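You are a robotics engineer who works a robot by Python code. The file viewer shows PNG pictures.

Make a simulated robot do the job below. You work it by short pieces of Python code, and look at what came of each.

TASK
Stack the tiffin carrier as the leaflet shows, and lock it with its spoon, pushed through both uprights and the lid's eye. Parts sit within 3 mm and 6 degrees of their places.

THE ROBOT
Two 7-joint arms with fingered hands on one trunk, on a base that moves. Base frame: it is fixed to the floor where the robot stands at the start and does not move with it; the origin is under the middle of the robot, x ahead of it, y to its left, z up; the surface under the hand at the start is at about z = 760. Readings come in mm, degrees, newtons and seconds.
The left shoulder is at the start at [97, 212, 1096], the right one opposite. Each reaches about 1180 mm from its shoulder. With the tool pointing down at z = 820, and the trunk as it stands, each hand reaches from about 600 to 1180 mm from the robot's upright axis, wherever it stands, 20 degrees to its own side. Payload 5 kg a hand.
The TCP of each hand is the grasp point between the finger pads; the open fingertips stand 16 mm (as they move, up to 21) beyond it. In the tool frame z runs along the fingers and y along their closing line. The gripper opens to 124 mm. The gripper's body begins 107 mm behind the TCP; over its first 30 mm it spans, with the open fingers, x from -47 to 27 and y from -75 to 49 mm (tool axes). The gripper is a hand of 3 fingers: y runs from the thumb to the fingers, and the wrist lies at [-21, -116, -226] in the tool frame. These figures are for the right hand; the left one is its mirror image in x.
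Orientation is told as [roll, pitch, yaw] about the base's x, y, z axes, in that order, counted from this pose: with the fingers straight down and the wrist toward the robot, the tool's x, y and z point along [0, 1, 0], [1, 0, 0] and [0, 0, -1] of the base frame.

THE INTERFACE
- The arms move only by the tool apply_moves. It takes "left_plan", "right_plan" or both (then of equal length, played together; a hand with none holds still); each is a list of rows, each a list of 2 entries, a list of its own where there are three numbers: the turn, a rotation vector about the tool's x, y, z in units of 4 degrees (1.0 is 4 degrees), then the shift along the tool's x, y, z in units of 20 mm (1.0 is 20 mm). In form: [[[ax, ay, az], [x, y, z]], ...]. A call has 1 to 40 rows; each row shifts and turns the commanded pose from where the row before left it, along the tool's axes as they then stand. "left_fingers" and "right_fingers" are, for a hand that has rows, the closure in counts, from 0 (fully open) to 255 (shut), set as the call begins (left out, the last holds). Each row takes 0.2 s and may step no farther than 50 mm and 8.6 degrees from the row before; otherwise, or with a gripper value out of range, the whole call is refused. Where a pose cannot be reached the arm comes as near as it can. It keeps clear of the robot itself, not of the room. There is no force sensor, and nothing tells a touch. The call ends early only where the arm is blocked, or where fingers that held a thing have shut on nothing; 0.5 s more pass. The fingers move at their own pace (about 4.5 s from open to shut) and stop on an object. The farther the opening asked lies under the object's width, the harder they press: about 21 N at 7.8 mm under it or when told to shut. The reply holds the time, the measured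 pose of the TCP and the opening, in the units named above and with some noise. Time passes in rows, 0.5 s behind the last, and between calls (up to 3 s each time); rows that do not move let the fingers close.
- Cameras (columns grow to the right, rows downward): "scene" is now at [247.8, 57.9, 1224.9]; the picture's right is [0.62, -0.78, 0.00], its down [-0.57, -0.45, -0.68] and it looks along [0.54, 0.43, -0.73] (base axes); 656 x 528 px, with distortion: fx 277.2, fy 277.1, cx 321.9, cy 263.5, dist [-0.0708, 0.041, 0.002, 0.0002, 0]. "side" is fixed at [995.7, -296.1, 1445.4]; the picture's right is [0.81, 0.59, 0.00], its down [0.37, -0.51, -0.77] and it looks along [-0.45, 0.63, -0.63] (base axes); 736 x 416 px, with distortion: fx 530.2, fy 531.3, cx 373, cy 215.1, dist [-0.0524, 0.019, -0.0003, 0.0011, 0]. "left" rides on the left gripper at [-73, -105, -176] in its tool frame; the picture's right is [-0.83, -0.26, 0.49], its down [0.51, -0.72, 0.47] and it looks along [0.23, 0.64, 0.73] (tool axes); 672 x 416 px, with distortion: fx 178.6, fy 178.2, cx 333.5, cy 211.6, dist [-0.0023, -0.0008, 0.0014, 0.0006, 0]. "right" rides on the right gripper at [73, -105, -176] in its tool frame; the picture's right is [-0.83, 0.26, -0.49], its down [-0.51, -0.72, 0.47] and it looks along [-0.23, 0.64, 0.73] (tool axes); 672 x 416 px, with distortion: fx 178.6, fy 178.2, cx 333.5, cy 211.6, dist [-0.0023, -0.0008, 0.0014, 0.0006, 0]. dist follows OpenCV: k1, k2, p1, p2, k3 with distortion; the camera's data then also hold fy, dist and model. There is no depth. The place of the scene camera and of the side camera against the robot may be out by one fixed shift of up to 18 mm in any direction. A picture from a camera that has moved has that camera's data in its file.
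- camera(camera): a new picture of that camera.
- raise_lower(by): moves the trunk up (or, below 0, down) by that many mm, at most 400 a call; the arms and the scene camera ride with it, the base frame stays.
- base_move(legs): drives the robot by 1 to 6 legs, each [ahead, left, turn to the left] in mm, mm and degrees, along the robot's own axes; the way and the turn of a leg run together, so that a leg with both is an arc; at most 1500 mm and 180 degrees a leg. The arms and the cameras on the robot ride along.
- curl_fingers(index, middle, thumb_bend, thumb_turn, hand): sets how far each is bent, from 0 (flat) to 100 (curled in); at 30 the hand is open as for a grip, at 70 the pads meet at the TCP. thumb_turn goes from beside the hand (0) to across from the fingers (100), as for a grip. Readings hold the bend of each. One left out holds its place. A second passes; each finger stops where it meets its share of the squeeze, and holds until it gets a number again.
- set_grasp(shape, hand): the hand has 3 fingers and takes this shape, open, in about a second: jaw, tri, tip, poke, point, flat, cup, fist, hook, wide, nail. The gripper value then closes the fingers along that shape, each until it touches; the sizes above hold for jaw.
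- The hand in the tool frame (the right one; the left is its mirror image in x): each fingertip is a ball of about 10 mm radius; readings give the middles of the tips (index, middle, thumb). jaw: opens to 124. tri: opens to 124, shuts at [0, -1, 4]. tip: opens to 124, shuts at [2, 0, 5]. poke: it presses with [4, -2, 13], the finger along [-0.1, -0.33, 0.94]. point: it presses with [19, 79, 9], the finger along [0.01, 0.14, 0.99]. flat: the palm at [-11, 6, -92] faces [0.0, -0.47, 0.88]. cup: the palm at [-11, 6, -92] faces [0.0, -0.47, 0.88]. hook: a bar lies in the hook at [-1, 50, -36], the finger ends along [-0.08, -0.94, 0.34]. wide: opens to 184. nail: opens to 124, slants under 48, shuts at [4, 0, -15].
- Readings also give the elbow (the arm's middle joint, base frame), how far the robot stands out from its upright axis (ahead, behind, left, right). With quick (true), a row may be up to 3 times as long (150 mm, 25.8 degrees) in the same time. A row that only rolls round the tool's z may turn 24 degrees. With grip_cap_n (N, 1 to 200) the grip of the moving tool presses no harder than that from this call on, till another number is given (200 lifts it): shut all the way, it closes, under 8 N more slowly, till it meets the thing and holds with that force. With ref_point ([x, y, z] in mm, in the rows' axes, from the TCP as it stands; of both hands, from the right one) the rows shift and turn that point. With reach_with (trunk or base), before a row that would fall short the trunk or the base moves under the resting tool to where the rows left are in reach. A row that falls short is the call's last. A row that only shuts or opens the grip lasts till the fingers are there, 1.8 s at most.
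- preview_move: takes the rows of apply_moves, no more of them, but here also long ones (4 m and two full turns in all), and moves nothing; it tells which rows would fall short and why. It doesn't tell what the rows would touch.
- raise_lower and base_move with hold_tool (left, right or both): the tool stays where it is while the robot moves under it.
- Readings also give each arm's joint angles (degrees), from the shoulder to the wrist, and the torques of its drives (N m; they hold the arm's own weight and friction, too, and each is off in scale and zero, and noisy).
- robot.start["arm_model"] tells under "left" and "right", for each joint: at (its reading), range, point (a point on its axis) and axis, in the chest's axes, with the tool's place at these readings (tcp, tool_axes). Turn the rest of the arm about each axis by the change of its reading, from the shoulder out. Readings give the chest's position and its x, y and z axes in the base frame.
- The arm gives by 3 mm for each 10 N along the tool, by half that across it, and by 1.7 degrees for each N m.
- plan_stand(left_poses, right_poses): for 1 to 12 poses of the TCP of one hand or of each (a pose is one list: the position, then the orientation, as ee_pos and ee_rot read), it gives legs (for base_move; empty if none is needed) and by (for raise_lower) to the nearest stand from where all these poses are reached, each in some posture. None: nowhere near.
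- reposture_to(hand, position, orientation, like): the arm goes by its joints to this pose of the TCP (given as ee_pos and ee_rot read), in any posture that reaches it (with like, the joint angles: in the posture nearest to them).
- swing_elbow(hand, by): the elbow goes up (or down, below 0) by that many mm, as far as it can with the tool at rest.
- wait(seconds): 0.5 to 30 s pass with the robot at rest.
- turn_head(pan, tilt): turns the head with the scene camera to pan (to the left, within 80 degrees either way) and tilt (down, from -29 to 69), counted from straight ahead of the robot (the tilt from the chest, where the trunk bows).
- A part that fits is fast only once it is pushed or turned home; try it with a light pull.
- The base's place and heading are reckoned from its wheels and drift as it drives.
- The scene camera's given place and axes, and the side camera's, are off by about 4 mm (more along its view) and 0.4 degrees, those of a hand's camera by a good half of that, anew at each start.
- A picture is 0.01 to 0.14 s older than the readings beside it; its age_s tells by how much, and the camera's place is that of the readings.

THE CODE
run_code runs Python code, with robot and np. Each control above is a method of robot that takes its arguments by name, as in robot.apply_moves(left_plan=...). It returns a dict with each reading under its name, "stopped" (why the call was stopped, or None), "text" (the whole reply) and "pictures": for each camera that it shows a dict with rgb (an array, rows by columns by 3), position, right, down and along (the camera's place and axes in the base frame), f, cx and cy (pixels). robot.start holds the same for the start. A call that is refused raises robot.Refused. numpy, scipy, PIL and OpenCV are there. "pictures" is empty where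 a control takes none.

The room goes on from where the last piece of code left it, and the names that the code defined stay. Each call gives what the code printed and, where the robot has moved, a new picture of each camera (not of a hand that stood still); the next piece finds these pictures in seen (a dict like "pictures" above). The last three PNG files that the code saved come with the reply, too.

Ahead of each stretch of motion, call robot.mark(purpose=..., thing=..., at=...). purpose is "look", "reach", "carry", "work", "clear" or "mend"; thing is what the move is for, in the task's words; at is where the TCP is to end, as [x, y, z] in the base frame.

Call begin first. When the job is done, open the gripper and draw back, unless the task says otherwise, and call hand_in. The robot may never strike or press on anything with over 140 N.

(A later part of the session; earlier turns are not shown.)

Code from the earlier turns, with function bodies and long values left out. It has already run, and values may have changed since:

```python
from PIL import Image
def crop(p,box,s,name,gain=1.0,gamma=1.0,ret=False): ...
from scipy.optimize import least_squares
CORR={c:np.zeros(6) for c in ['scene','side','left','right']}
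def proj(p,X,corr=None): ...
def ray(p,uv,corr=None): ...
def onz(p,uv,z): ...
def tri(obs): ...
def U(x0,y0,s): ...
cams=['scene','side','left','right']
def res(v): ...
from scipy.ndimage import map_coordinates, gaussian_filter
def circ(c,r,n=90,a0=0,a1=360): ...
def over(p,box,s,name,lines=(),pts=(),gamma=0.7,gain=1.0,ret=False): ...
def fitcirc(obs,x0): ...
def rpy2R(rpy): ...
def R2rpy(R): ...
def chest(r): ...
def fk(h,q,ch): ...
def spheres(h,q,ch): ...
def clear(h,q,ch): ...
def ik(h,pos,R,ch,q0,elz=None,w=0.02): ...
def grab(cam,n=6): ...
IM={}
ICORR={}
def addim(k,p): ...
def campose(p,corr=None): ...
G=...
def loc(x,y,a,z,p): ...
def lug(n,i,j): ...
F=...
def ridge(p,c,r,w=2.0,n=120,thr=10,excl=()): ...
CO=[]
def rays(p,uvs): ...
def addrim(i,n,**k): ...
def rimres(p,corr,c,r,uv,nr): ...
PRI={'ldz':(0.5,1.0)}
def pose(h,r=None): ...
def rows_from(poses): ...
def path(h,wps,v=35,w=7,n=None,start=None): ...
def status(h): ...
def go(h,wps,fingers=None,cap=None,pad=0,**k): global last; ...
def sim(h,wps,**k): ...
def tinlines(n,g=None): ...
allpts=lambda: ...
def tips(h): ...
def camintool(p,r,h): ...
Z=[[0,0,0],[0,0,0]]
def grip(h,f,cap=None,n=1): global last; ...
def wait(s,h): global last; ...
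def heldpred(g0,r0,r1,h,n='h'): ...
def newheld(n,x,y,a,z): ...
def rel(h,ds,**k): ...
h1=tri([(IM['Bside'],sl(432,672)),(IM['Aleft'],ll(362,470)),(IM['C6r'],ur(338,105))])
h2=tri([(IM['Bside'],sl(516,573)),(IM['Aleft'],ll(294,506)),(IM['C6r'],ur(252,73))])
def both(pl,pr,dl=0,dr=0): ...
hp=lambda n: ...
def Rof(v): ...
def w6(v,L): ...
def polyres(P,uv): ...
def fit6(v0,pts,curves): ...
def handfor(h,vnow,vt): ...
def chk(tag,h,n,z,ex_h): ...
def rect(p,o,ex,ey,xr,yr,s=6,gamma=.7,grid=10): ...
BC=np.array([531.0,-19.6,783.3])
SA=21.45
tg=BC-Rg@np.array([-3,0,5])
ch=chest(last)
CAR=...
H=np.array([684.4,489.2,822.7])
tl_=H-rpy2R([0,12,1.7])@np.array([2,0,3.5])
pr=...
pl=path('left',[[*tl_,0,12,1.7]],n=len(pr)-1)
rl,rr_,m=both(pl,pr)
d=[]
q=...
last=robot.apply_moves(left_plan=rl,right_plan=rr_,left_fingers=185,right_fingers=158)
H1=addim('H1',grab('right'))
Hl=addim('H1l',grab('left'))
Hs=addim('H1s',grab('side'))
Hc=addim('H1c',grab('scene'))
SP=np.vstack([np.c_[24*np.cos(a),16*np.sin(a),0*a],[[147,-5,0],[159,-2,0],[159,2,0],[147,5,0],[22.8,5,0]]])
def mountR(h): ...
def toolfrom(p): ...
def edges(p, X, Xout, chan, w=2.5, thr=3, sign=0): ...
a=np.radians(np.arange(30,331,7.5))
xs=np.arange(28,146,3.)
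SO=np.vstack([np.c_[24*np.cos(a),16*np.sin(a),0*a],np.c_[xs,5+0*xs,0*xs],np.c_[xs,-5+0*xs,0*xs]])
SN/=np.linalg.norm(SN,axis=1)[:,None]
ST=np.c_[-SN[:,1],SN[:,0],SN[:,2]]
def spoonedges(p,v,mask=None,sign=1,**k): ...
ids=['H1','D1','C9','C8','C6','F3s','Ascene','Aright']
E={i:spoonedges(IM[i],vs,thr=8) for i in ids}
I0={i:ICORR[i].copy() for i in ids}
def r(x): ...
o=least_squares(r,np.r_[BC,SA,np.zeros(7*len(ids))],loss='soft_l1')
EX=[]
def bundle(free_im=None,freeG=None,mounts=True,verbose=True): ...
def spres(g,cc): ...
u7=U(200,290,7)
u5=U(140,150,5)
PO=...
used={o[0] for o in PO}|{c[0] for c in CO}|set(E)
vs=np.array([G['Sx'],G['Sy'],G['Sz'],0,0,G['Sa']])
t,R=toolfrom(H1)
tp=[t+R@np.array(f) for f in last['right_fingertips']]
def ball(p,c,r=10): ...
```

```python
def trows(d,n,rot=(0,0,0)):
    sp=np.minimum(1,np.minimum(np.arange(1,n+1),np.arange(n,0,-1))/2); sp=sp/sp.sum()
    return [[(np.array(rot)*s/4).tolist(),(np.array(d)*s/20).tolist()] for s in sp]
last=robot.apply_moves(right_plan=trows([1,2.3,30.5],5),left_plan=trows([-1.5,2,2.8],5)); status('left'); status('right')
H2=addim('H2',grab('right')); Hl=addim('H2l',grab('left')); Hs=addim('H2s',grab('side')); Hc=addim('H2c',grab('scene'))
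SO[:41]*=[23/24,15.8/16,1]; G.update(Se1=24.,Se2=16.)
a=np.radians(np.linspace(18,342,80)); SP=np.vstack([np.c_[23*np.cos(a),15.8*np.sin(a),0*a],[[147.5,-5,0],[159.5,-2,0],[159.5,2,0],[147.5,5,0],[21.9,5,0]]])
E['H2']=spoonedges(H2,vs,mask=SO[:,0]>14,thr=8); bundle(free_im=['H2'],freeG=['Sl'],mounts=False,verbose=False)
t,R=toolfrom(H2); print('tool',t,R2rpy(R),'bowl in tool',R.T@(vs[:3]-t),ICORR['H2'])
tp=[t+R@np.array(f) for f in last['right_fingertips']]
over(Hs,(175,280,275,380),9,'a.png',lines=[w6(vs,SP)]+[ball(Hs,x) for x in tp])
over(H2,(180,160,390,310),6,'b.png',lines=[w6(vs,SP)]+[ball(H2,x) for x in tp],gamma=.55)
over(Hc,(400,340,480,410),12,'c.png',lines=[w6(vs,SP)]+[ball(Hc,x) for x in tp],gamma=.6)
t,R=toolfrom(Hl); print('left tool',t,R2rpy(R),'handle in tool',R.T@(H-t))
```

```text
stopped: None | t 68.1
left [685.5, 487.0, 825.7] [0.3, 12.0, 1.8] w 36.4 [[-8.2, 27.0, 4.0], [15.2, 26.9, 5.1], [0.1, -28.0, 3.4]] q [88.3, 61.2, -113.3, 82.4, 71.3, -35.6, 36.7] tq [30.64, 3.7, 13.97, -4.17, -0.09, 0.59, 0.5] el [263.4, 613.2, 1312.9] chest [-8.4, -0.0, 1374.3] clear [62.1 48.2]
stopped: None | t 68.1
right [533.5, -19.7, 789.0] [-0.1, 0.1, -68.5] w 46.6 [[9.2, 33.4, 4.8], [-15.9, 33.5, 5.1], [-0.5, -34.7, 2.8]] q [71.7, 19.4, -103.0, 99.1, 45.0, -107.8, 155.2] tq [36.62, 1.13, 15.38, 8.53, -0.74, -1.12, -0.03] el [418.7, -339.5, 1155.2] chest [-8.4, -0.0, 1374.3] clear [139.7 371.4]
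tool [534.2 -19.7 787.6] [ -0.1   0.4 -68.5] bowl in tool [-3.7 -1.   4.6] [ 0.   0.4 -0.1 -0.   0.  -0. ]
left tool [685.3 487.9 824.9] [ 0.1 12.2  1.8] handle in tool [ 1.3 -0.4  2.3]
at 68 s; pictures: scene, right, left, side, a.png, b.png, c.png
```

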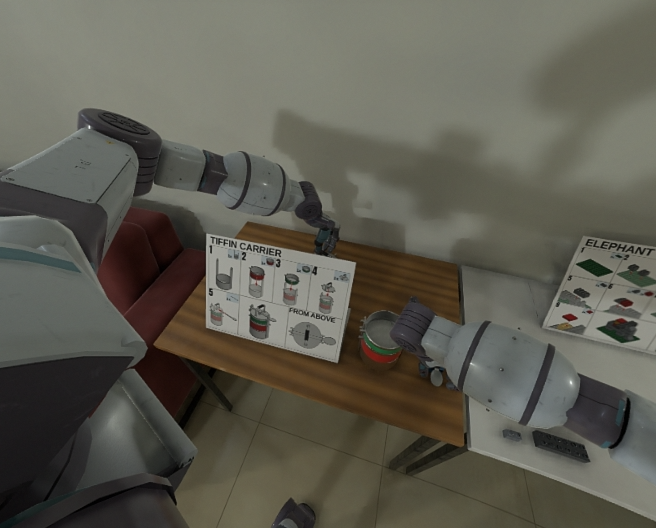

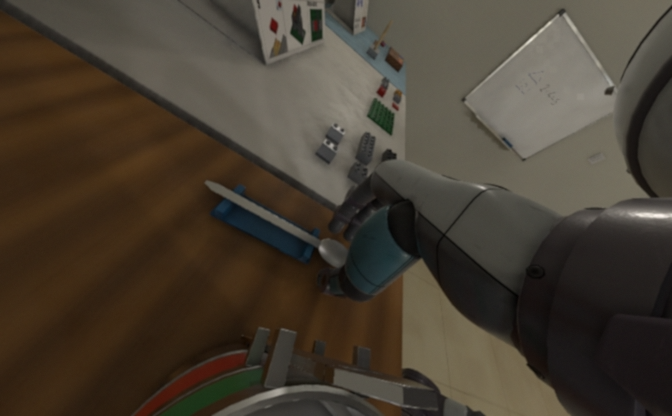

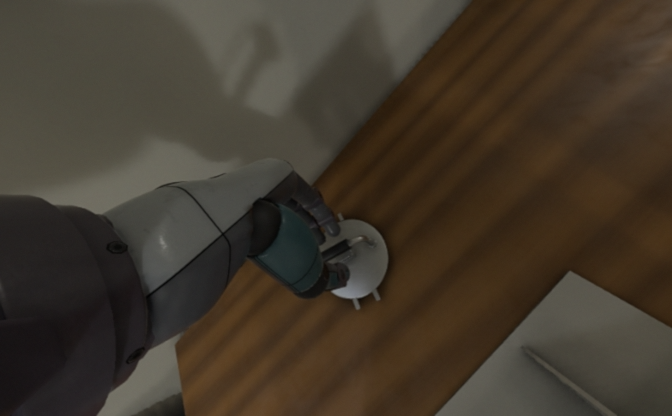

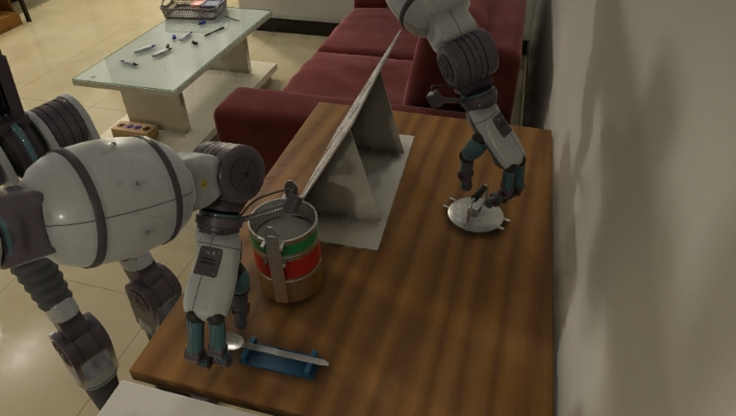

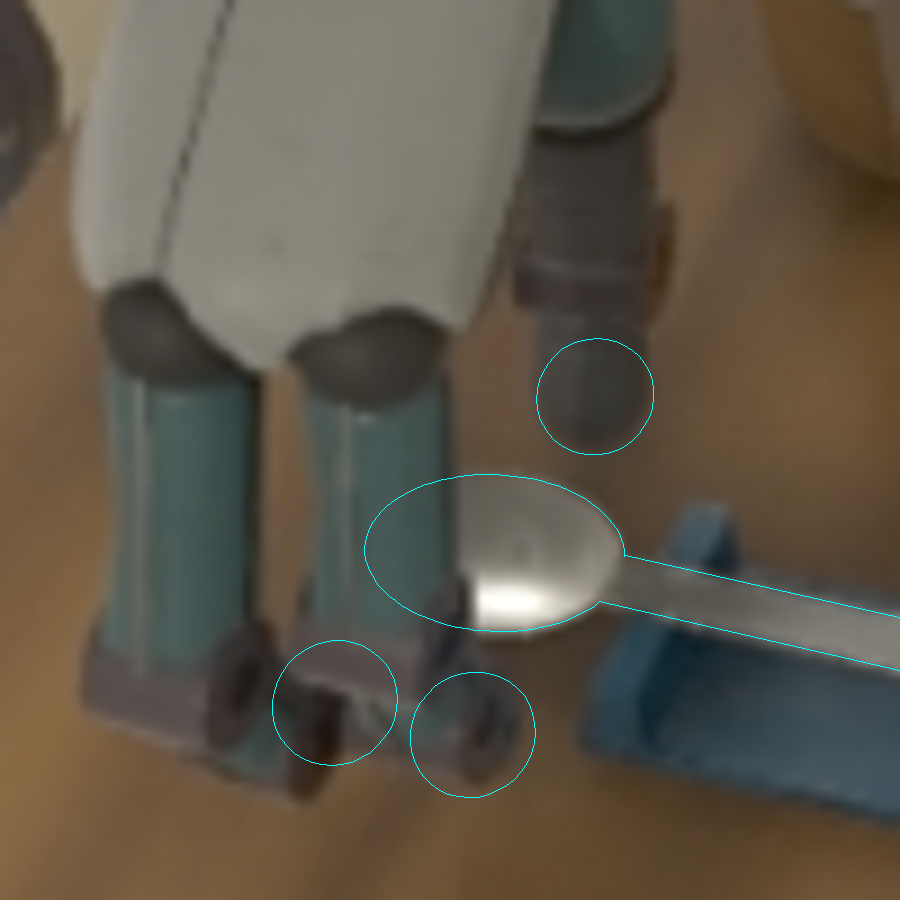

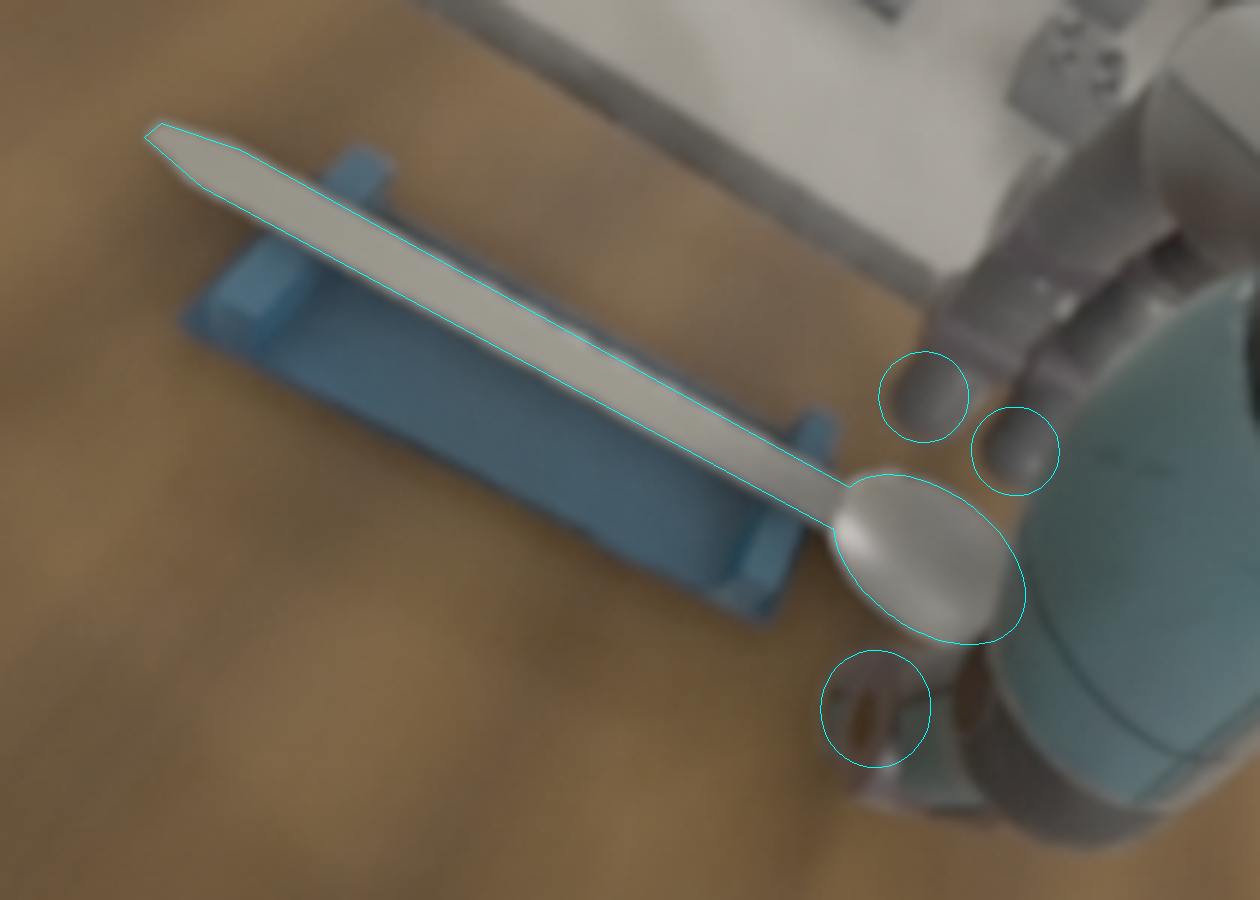

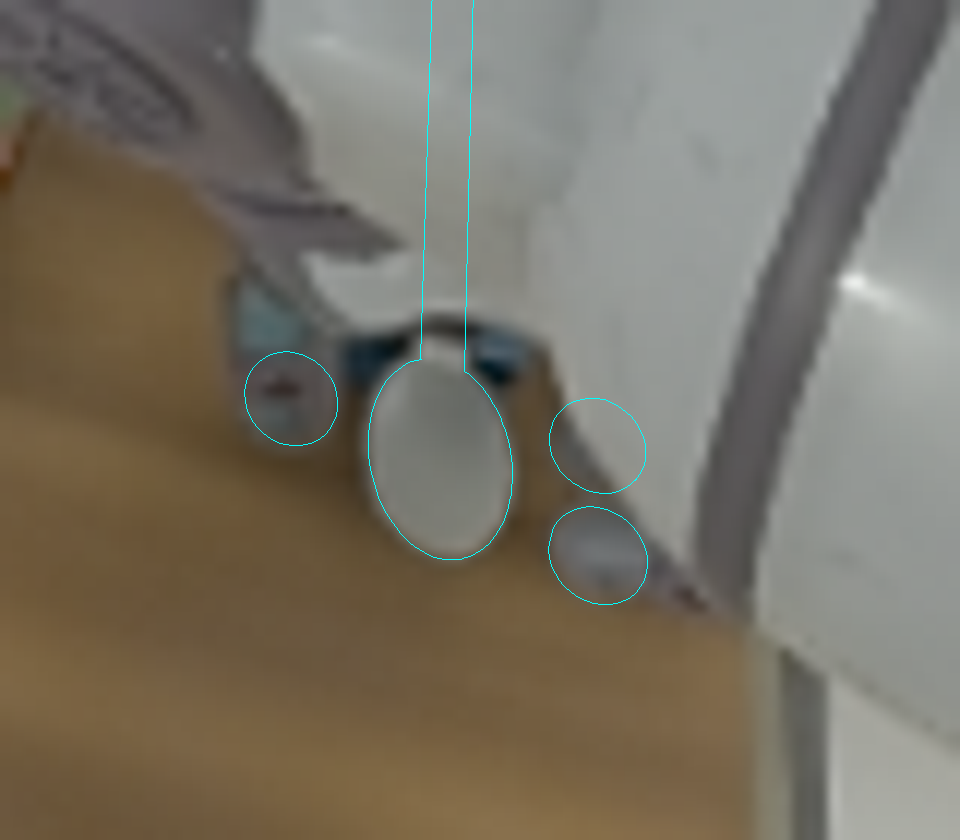

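```python
last=robot.apply_moves(right_plan=[[[0,0,0],[0,0,0.045]]]+[Z]*8,left_plan=[Z]*9,right_fingers=255,left_fingers=255,grip_cap_n=7); status('left'); status('right')
H3=addim('H3',grab('right')); Hl=addim('H3l',grab('left')); Hs=addim('H3s',grab('side'))
t,R=toolfrom(H3); tp=[t+R@np.array(f) for f in last['right_fingertips']]
over(Hs,(175,280,345,390),7,'a.png',lines=[w6(vs,SP)])
over(H3,(180,160,390,310),6,'b.png',lines=[w6(vs,SP)]+[ball(H3,x) for x in tp],gamma=.55)
over(Hl,(290,190,420,320),7,'c.png',lines=[circ([G['lx'],G['ly'],G['lz']],55),[h1,h2]],pts=hp('l')+tips('left'),gamma=.6)
```

```text
stopped: None | t 73.1
left [685.2, 487.1, 825.4] [0.3, 12.0, 1.8] w 10.8 [[-8.9, 13.4, 3.8], [15.8, 12.9, 3.5], [-0.3, -17.0, 4.2]] q [88.3, 61.2, -113.3, 82.4, 71.3, -35.6, 36.7] tq [31.47, 4.82, 13.84, -3.67, -0.06, 0.45, 0.39] el [263.4, 613.2, 1312.9] chest [-8.6, 0.1, 1374.3] clear [62.1 48.3]
stopped: None | t 73.1
right [533.1, -19.3, 788.6] [-0.1, 0.1, -68.5] w 0.0 [[10.0, 5.5, 5.1], [-15.2, 5.5, 4.3], [0.5, -9.4, 3.7]] q [71.6, 19.4, -103.0, 99.1, 45.0, -107.7, 155.2] tq [36.49, 0.55, 14.13, 6.73, -0.59, -1.04, -0.17] el [418.7, -339.5, 1155.2] chest [-8.6, 0.1, 1374.3] clear [139.4 372.1]
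at 73 s; pictures: scene, right, left, side, a.png, b.png, c.png
```

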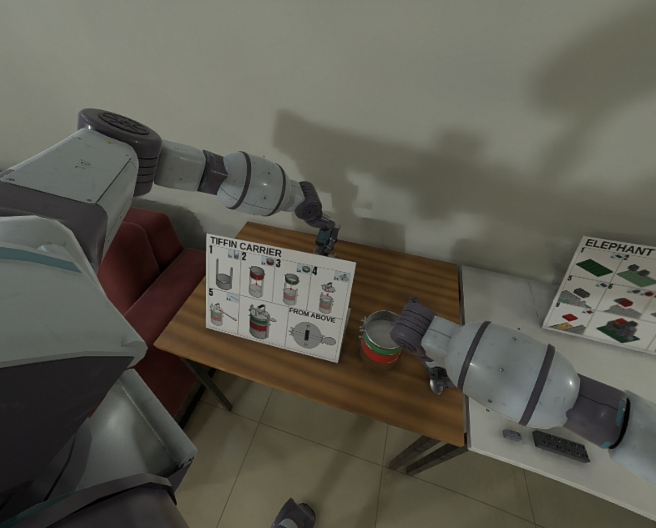

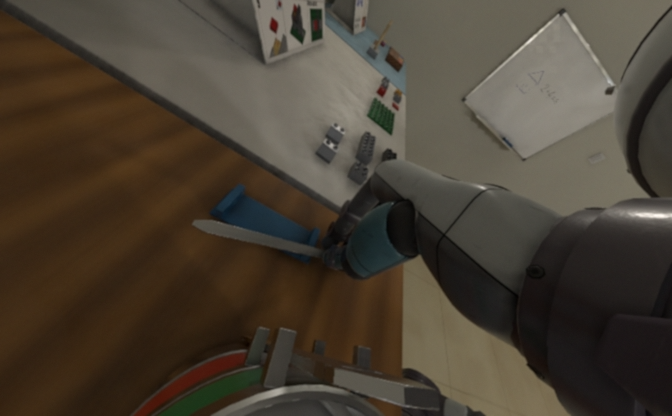

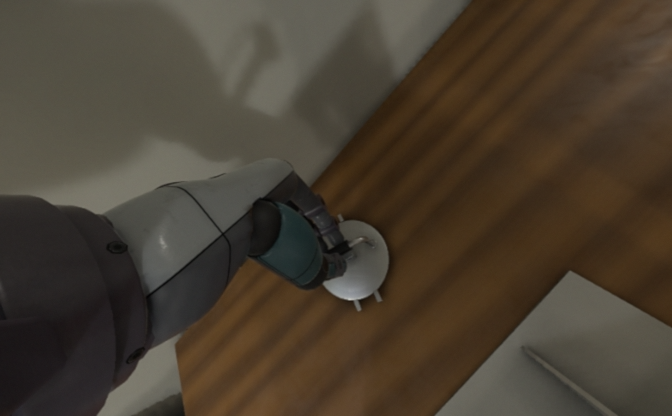

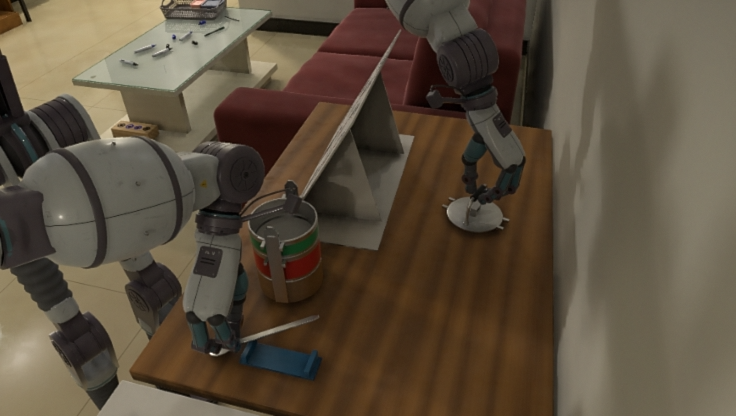

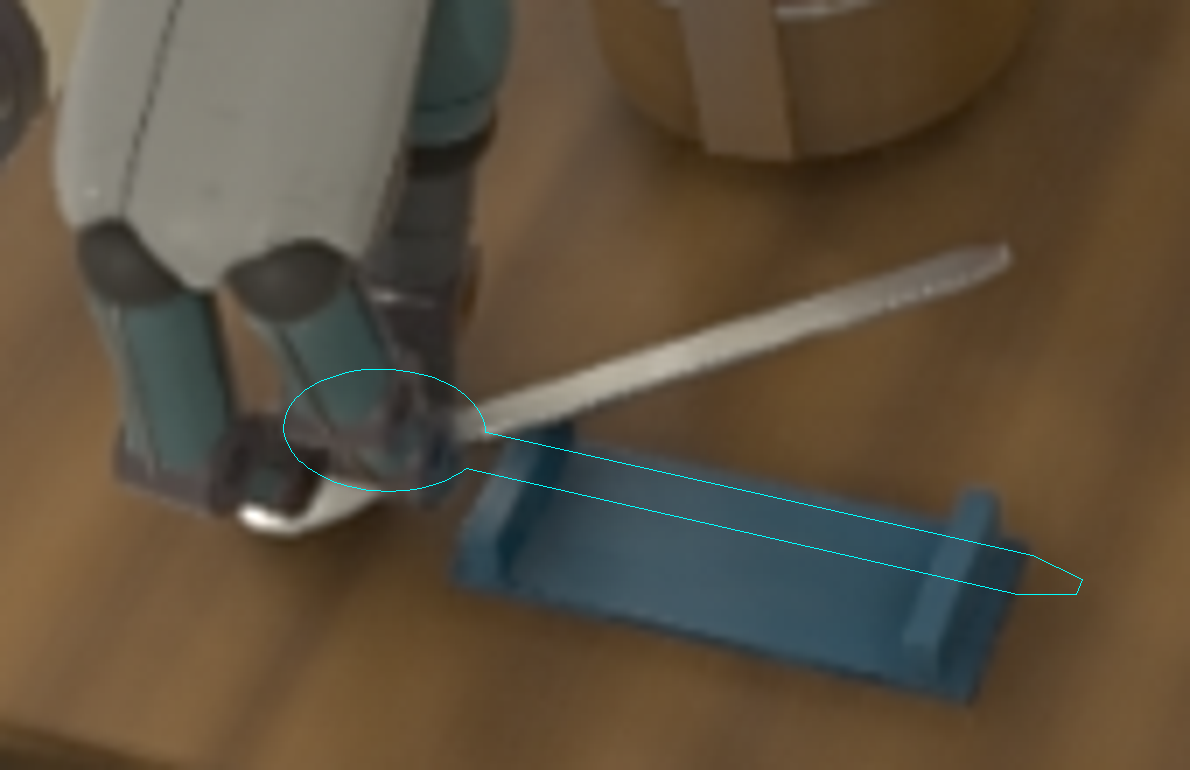

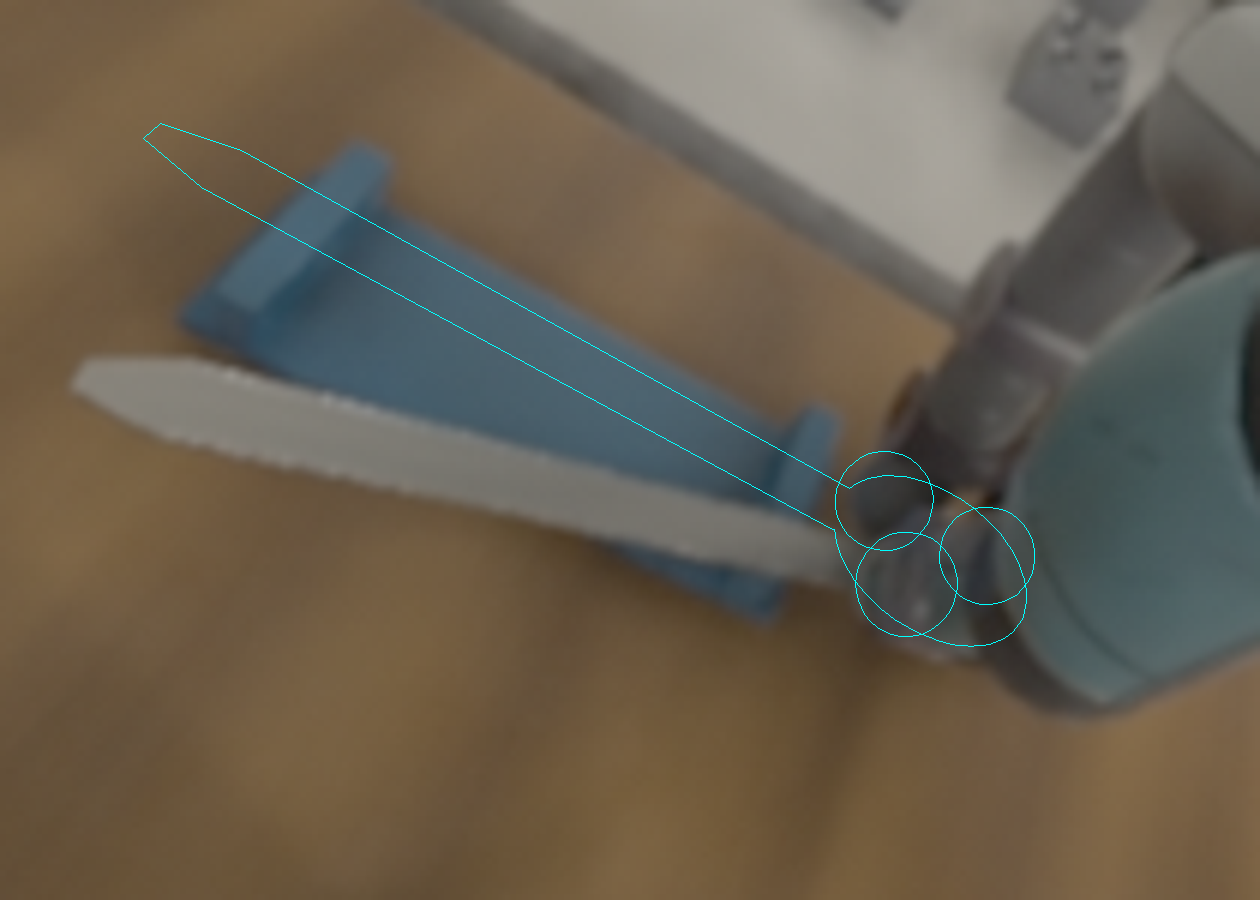

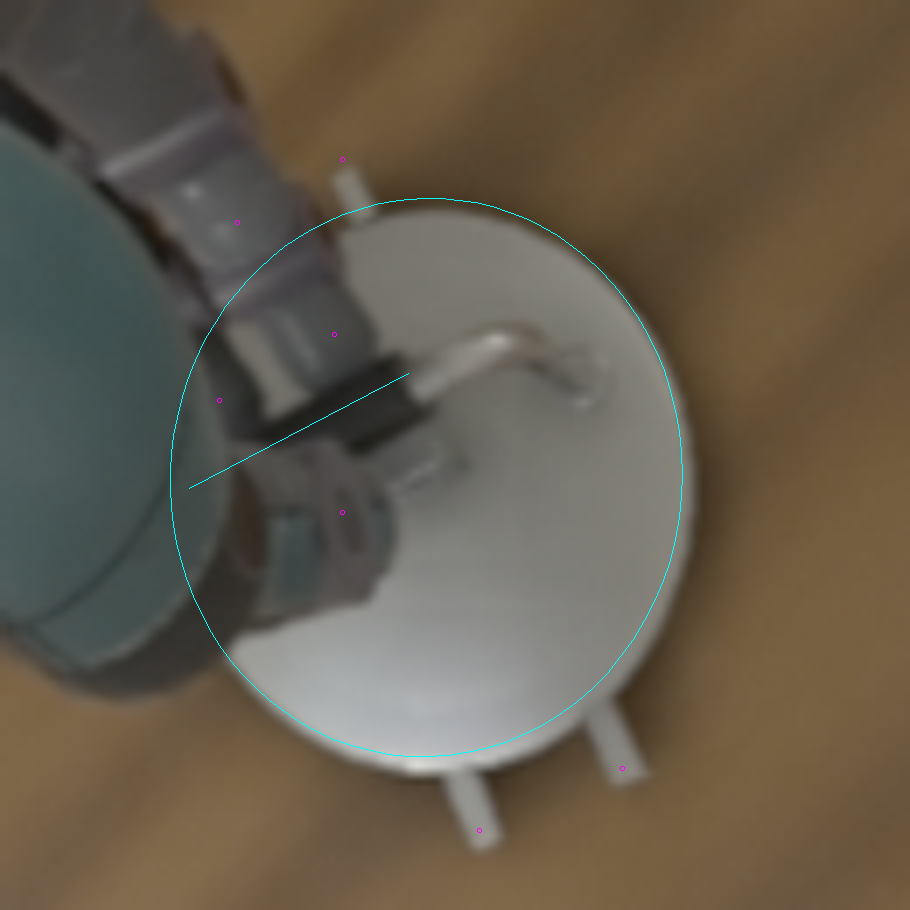

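```python
us=U(175,280,7); ur=U(180,160,6)
tip=tri([(Hs,us(1008,252)),(H3,ur(79,372))]); print(tip)
def planeN(p,a,b): n=np.cross(ray(p,a)[1],ray(p,b)[1]); return n/np.linalg.norm(n)
d=np.cross(planeN(Hs,us(1008,253),us(490,417)),planeN(H3,ur(79,373),ur(810,550))); d/=np.linalg.norm(d); d*=np.sign(d[0])
print('yaw',np.degrees(np.arctan2(d[1],d[0])),'pitch',np.degrees(np.arcsin(d[2])))
Rs=Rof(vs)
for s in (0,130,159.5,182.5): print(s,tip-d*s,Rs.T@(tip-d*s-vs[:3]))
for n,q in dict(bar1a=(818,414),bar1b=(760,590),bar2a=(372,152),bar2b=(235,305)).items(): print(n,Rs.T@(onz(H2,ur(*q),781.5)-vs[:3]))
print('bar2 ends',Rs.T@(tri([(Hs,us(981,492)),(H3,ur(235,305))])-vs[:3]),Rs.T@(tri([(Hs,us(922,642)),(H3,ur(372,150))])-vs[:3]))
print('plate corner',tri([(Hs,us(1030,543)),(H3,ur(180,320))]))
Hc=addim('H3c',grab('scene'))
over(Hc,(400,340,480,410),12,'c.png',lines=[w6(vs,SP)]+[ball(Hc,x) for x in tp],gamma=.6)
```

```text
[629.7  76.7 819.1]
yaw 43.830944530422876 pitch 17.53487714446443
0 [629.7  76.7 819.1] [127.9  53.6  36.1]
130 [540.3  -9.1 779.9] [13.2  6.6 -3. ]
159.5 [520.  -28.6 771.1] [-12.8  -4.1 -11.9]
182.5 [504.1 -43.8 764.1] [-33.1 -12.4 -18.9]
bar1a [ 33.4 -17.5  -1.5]
bar1b [30.7 22.3 -1.5]
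bar2a [132.1 -19.1  -1.5]
bar2b [131.3  20.2  -1.5]
bar2 ends [131.2  19.5  -2.4] [132.  -19.8  -1.6]
plate corner [654.1  50.  765.2]
at 73 s; pictures: c.png
```

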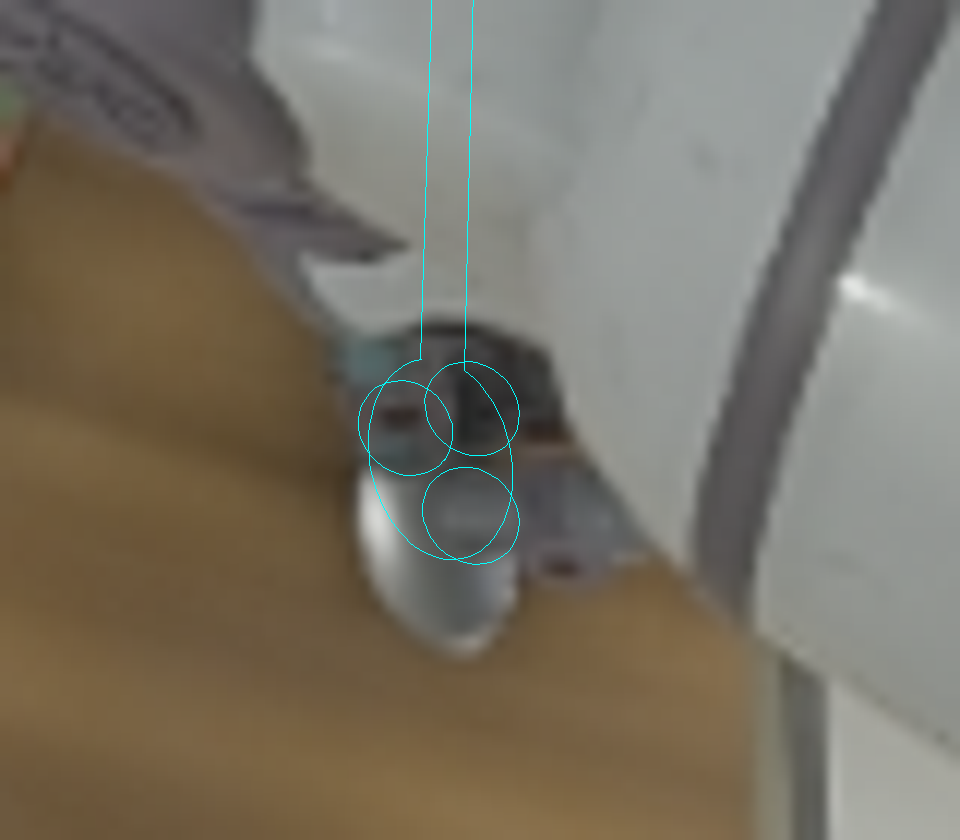

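```python
robot.mark(purpose="mend",thing="spoon",at=[533,-19,825])
last=robot.apply_moves(right_plan=[[[0,0,0],[0,0,-d/20]] for d in (1.5,2.5,3,3,3,3,4,6,6,4)]); status('right'); status('left')
H4=addim('H4',grab('right')); Hs=addim('H4s',grab('side')); Hl4=addim('H4l',grab('left'))
over(Hs,(175,280,345,390),7,'a.png',lines=[w6(vs,SP)])
over(H4,(180,160,390,310),6,'b.png',lines=[w6(vs,SP)],gamma=.55)
```

```text
stopped: None | t 75.5
right [535.2, -20.7, 822.6] [-0.1, 0.1, -68.5] w 0.0 [[10.0, 5.5, 5.1], [-15.2, 5.5, 4.3], [-0.1, -8.8, 3.3]] q [73.6, 20.3, -101.6, 102.1, 47.0, -110.2, 155.2] tq [38.21, -0.43, 14.54, 7.55, -0.55, -1.23, -0.04] el [426.0, -343.6, 1169.8] chest [-8.8, 0.1, 1374.6] clear [143.3 370.5]
stopped: None | t 75.5
left [685.3, 487.1, 825.4] [0.3, 12.1, 1.8] w 10.5 [[-8.9, 13.4, 3.8], [15.8, 12.9, 3.5], [-0.3, -17.0, 4.2]] q [88.2, 61.1, -113.3, 82.3, 71.4, -35.6, 36.6] tq [30.43, 4.18, 13.09, -3.68, -0.08, 0.26, 0.47] el [260.9, 615.7, 1311.6] chest [-8.8, 0.1, 1374.6] clear [62.2 48.3]
at 75 s; pictures: scene, right, side, a.png, b.png
```

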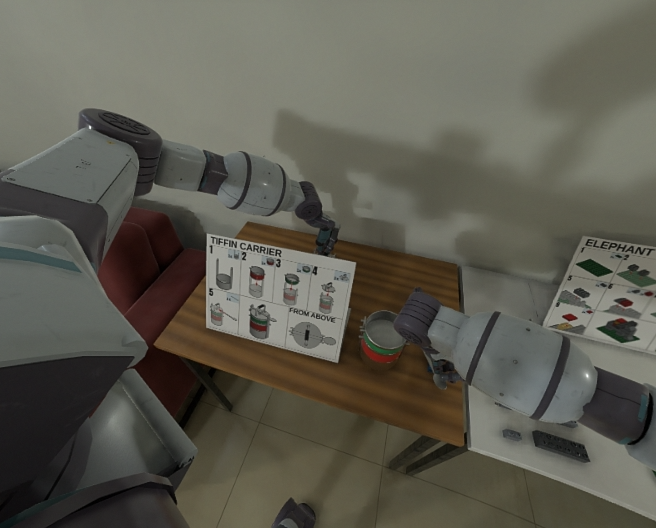

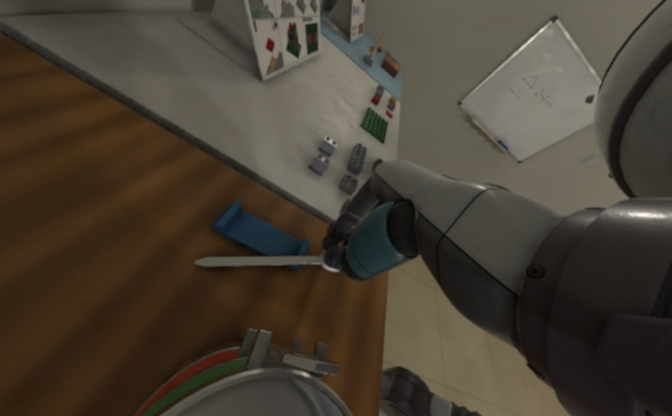

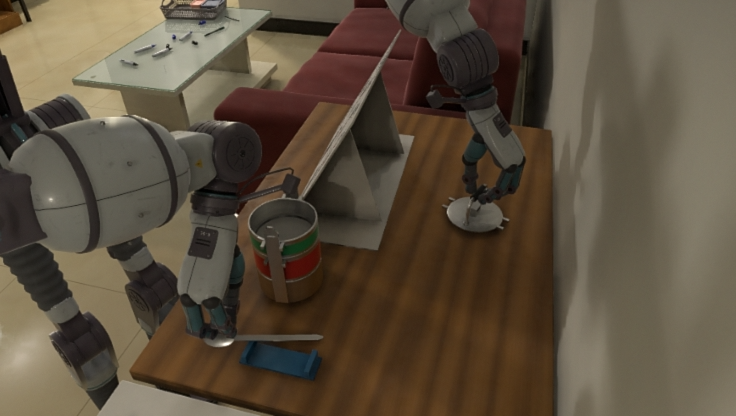

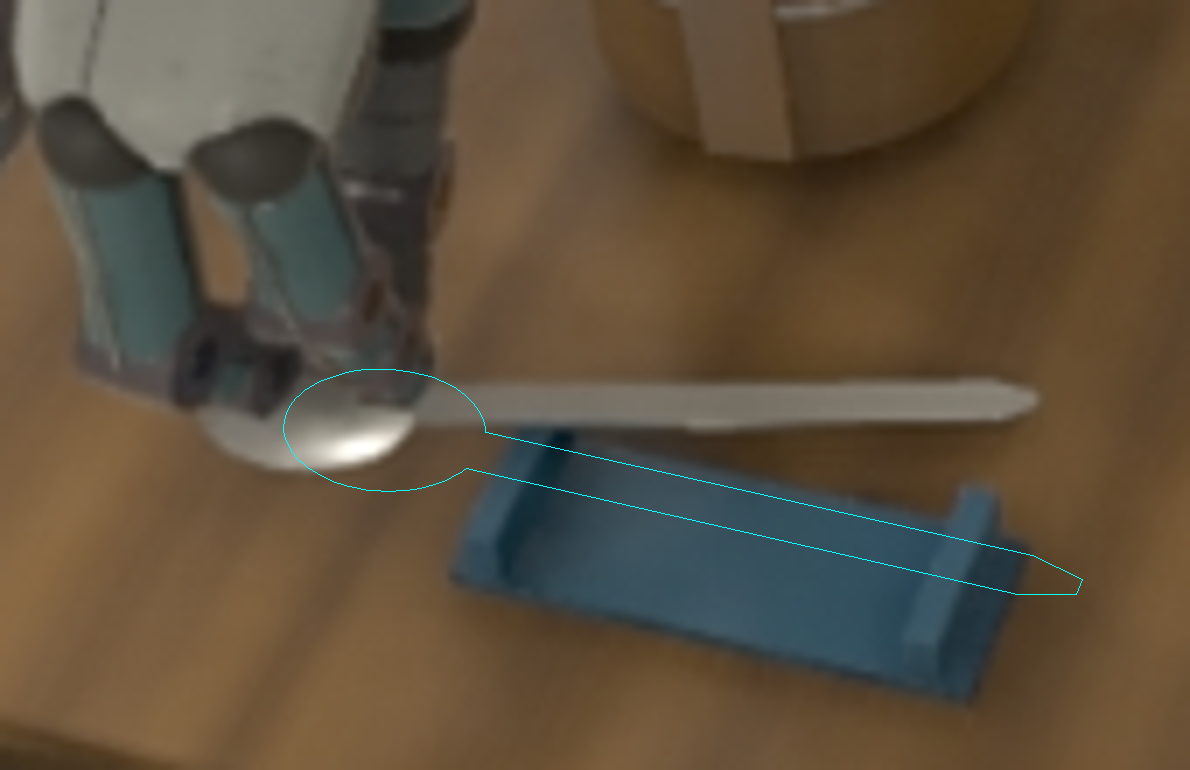

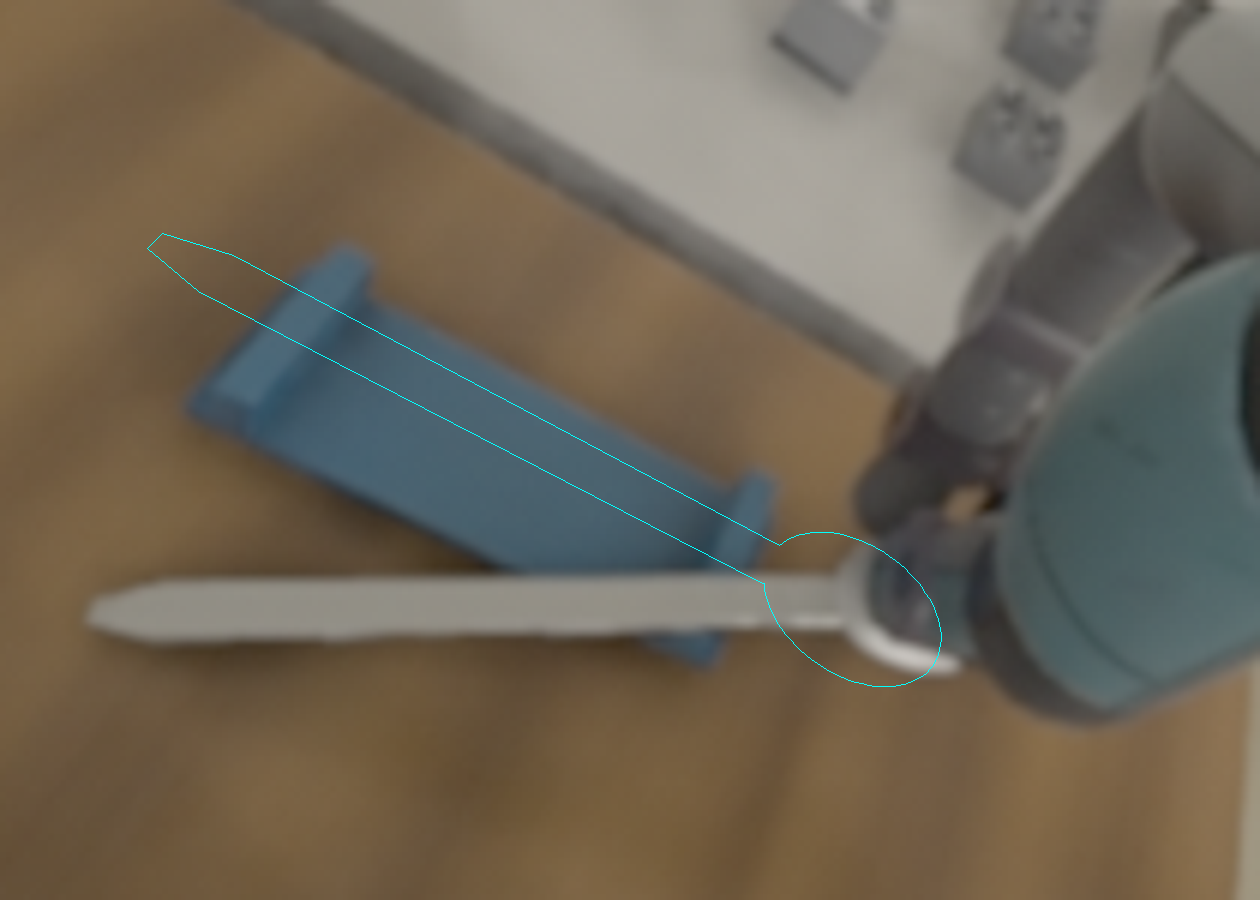

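```python
def spoonfit(v0,views,extra=(),iters=2,roll_prior=(0,5),w=2.5,thr=8):
    v=np.array(v0,float)
    for it in range(iters):
        Ev=[(p,*spoonedges(p,v,mask=m,thr=thr,w=w if it==0 else 1.5,sign=sg)) for p,m,sg in views]
        def r(x):
            o=[(((proj(p,w6(x,SO[k]))-uv)*N).sum(1)+G['Sb_'+p['name']])/0.7 for p,k,uv,N in Ev if len(k)]
            o+=[(proj(p,w6(x,L))-uv)/s for p,L,uv,s in extra]; o.append([(x[3]-roll_prior[0])/roll_prior[1]])
            return np.concatenate(o)
        o=least_squares(r,v,loss='soft_l1'); v=o.x
    print('spoon',v.round(2).tolist(),'sd',np.sqrt(np.diag(np.linalg.inv(o.jac.T@o.jac))).round(2).tolist(),'rms',np.sqrt(np.mean(o.fun**2)).round(2),[len(e[1]) for e in Ev],'tip',w6(v,[159.5,0,0])); return v
def init2(pa,ta,ba,pb,tb,bb):
    tip=tri([(pa,ta),(pb,tb)]); d=np.cross(planeN(pa,ta,ba),planeN(pb,tb,bb)); d/=np.linalg.norm(d)
    if np.dot(proj(pa,tip)-proj(pa,tip-d*10),np.array(ta)-ba)<0: d=-d
    return np.r_[tip-159.5*d,0,-np.degrees(np.arcsin(d[2])),np.degrees(np.arctan2(d[1],d[0]))]
TIP=[159.8,0,0]
v0=init2(Hs,us(1037,399),us(450,404),H4,ur(88,616),ur(800,602)); print(v0)
v4=spoonfit(v0,[(Hs,(SO[:,0]>26)|((SO[:,1]<-8)&(SO[:,0]>-12)),1),(H4,SO[:,0]>26,1)],[(Hs,TIP,us(1037,399),.4),(H4,TIP,ur(88,616),.4)])
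for s in (0,22,35,45,55,65,159.5): print(s,Rs.T@(w6(v4,[s,0,0])-vs[:3]))
over(Hs,(175,280,345,390),7,'a.png',lines=[w6(v4,SP)])
over(H4,(180,160,390,310),6,'b.png',lines=[w6(v4,SP)],gamma=.55)
d=np.abs(Hl4['rgb']-Hl['rgb']).max(2)[190:320,290:420]; Image.fromarray(np.clip(d*10,0,255).astype(np.uint8)).resize((650,650)).save('c.png')
```

```text
[519.9 -30.  793.9   0.   11.4  45.9]
spoon [520.12, -30.3, 793.7, 1.59, 11.3, 45.77] sd [0.31, 0.3, 0.39, 1.58, 0.25, 0.13] rms 0.34 [92, 80] tip [629.2  81.8 762.4]
0 [-13.3  -5.7  10.7]
22 [6.4 3.1 6.4]
35 [18.   8.3  3.9]
45 [27.  12.4  1.9]
55 [35.9 16.4 -0.1]
65 [44.9 20.4 -2. ]
159.5 [129.4  58.5 -20.5]
at 75 s; pictures: a.png, b.png, c.png
```

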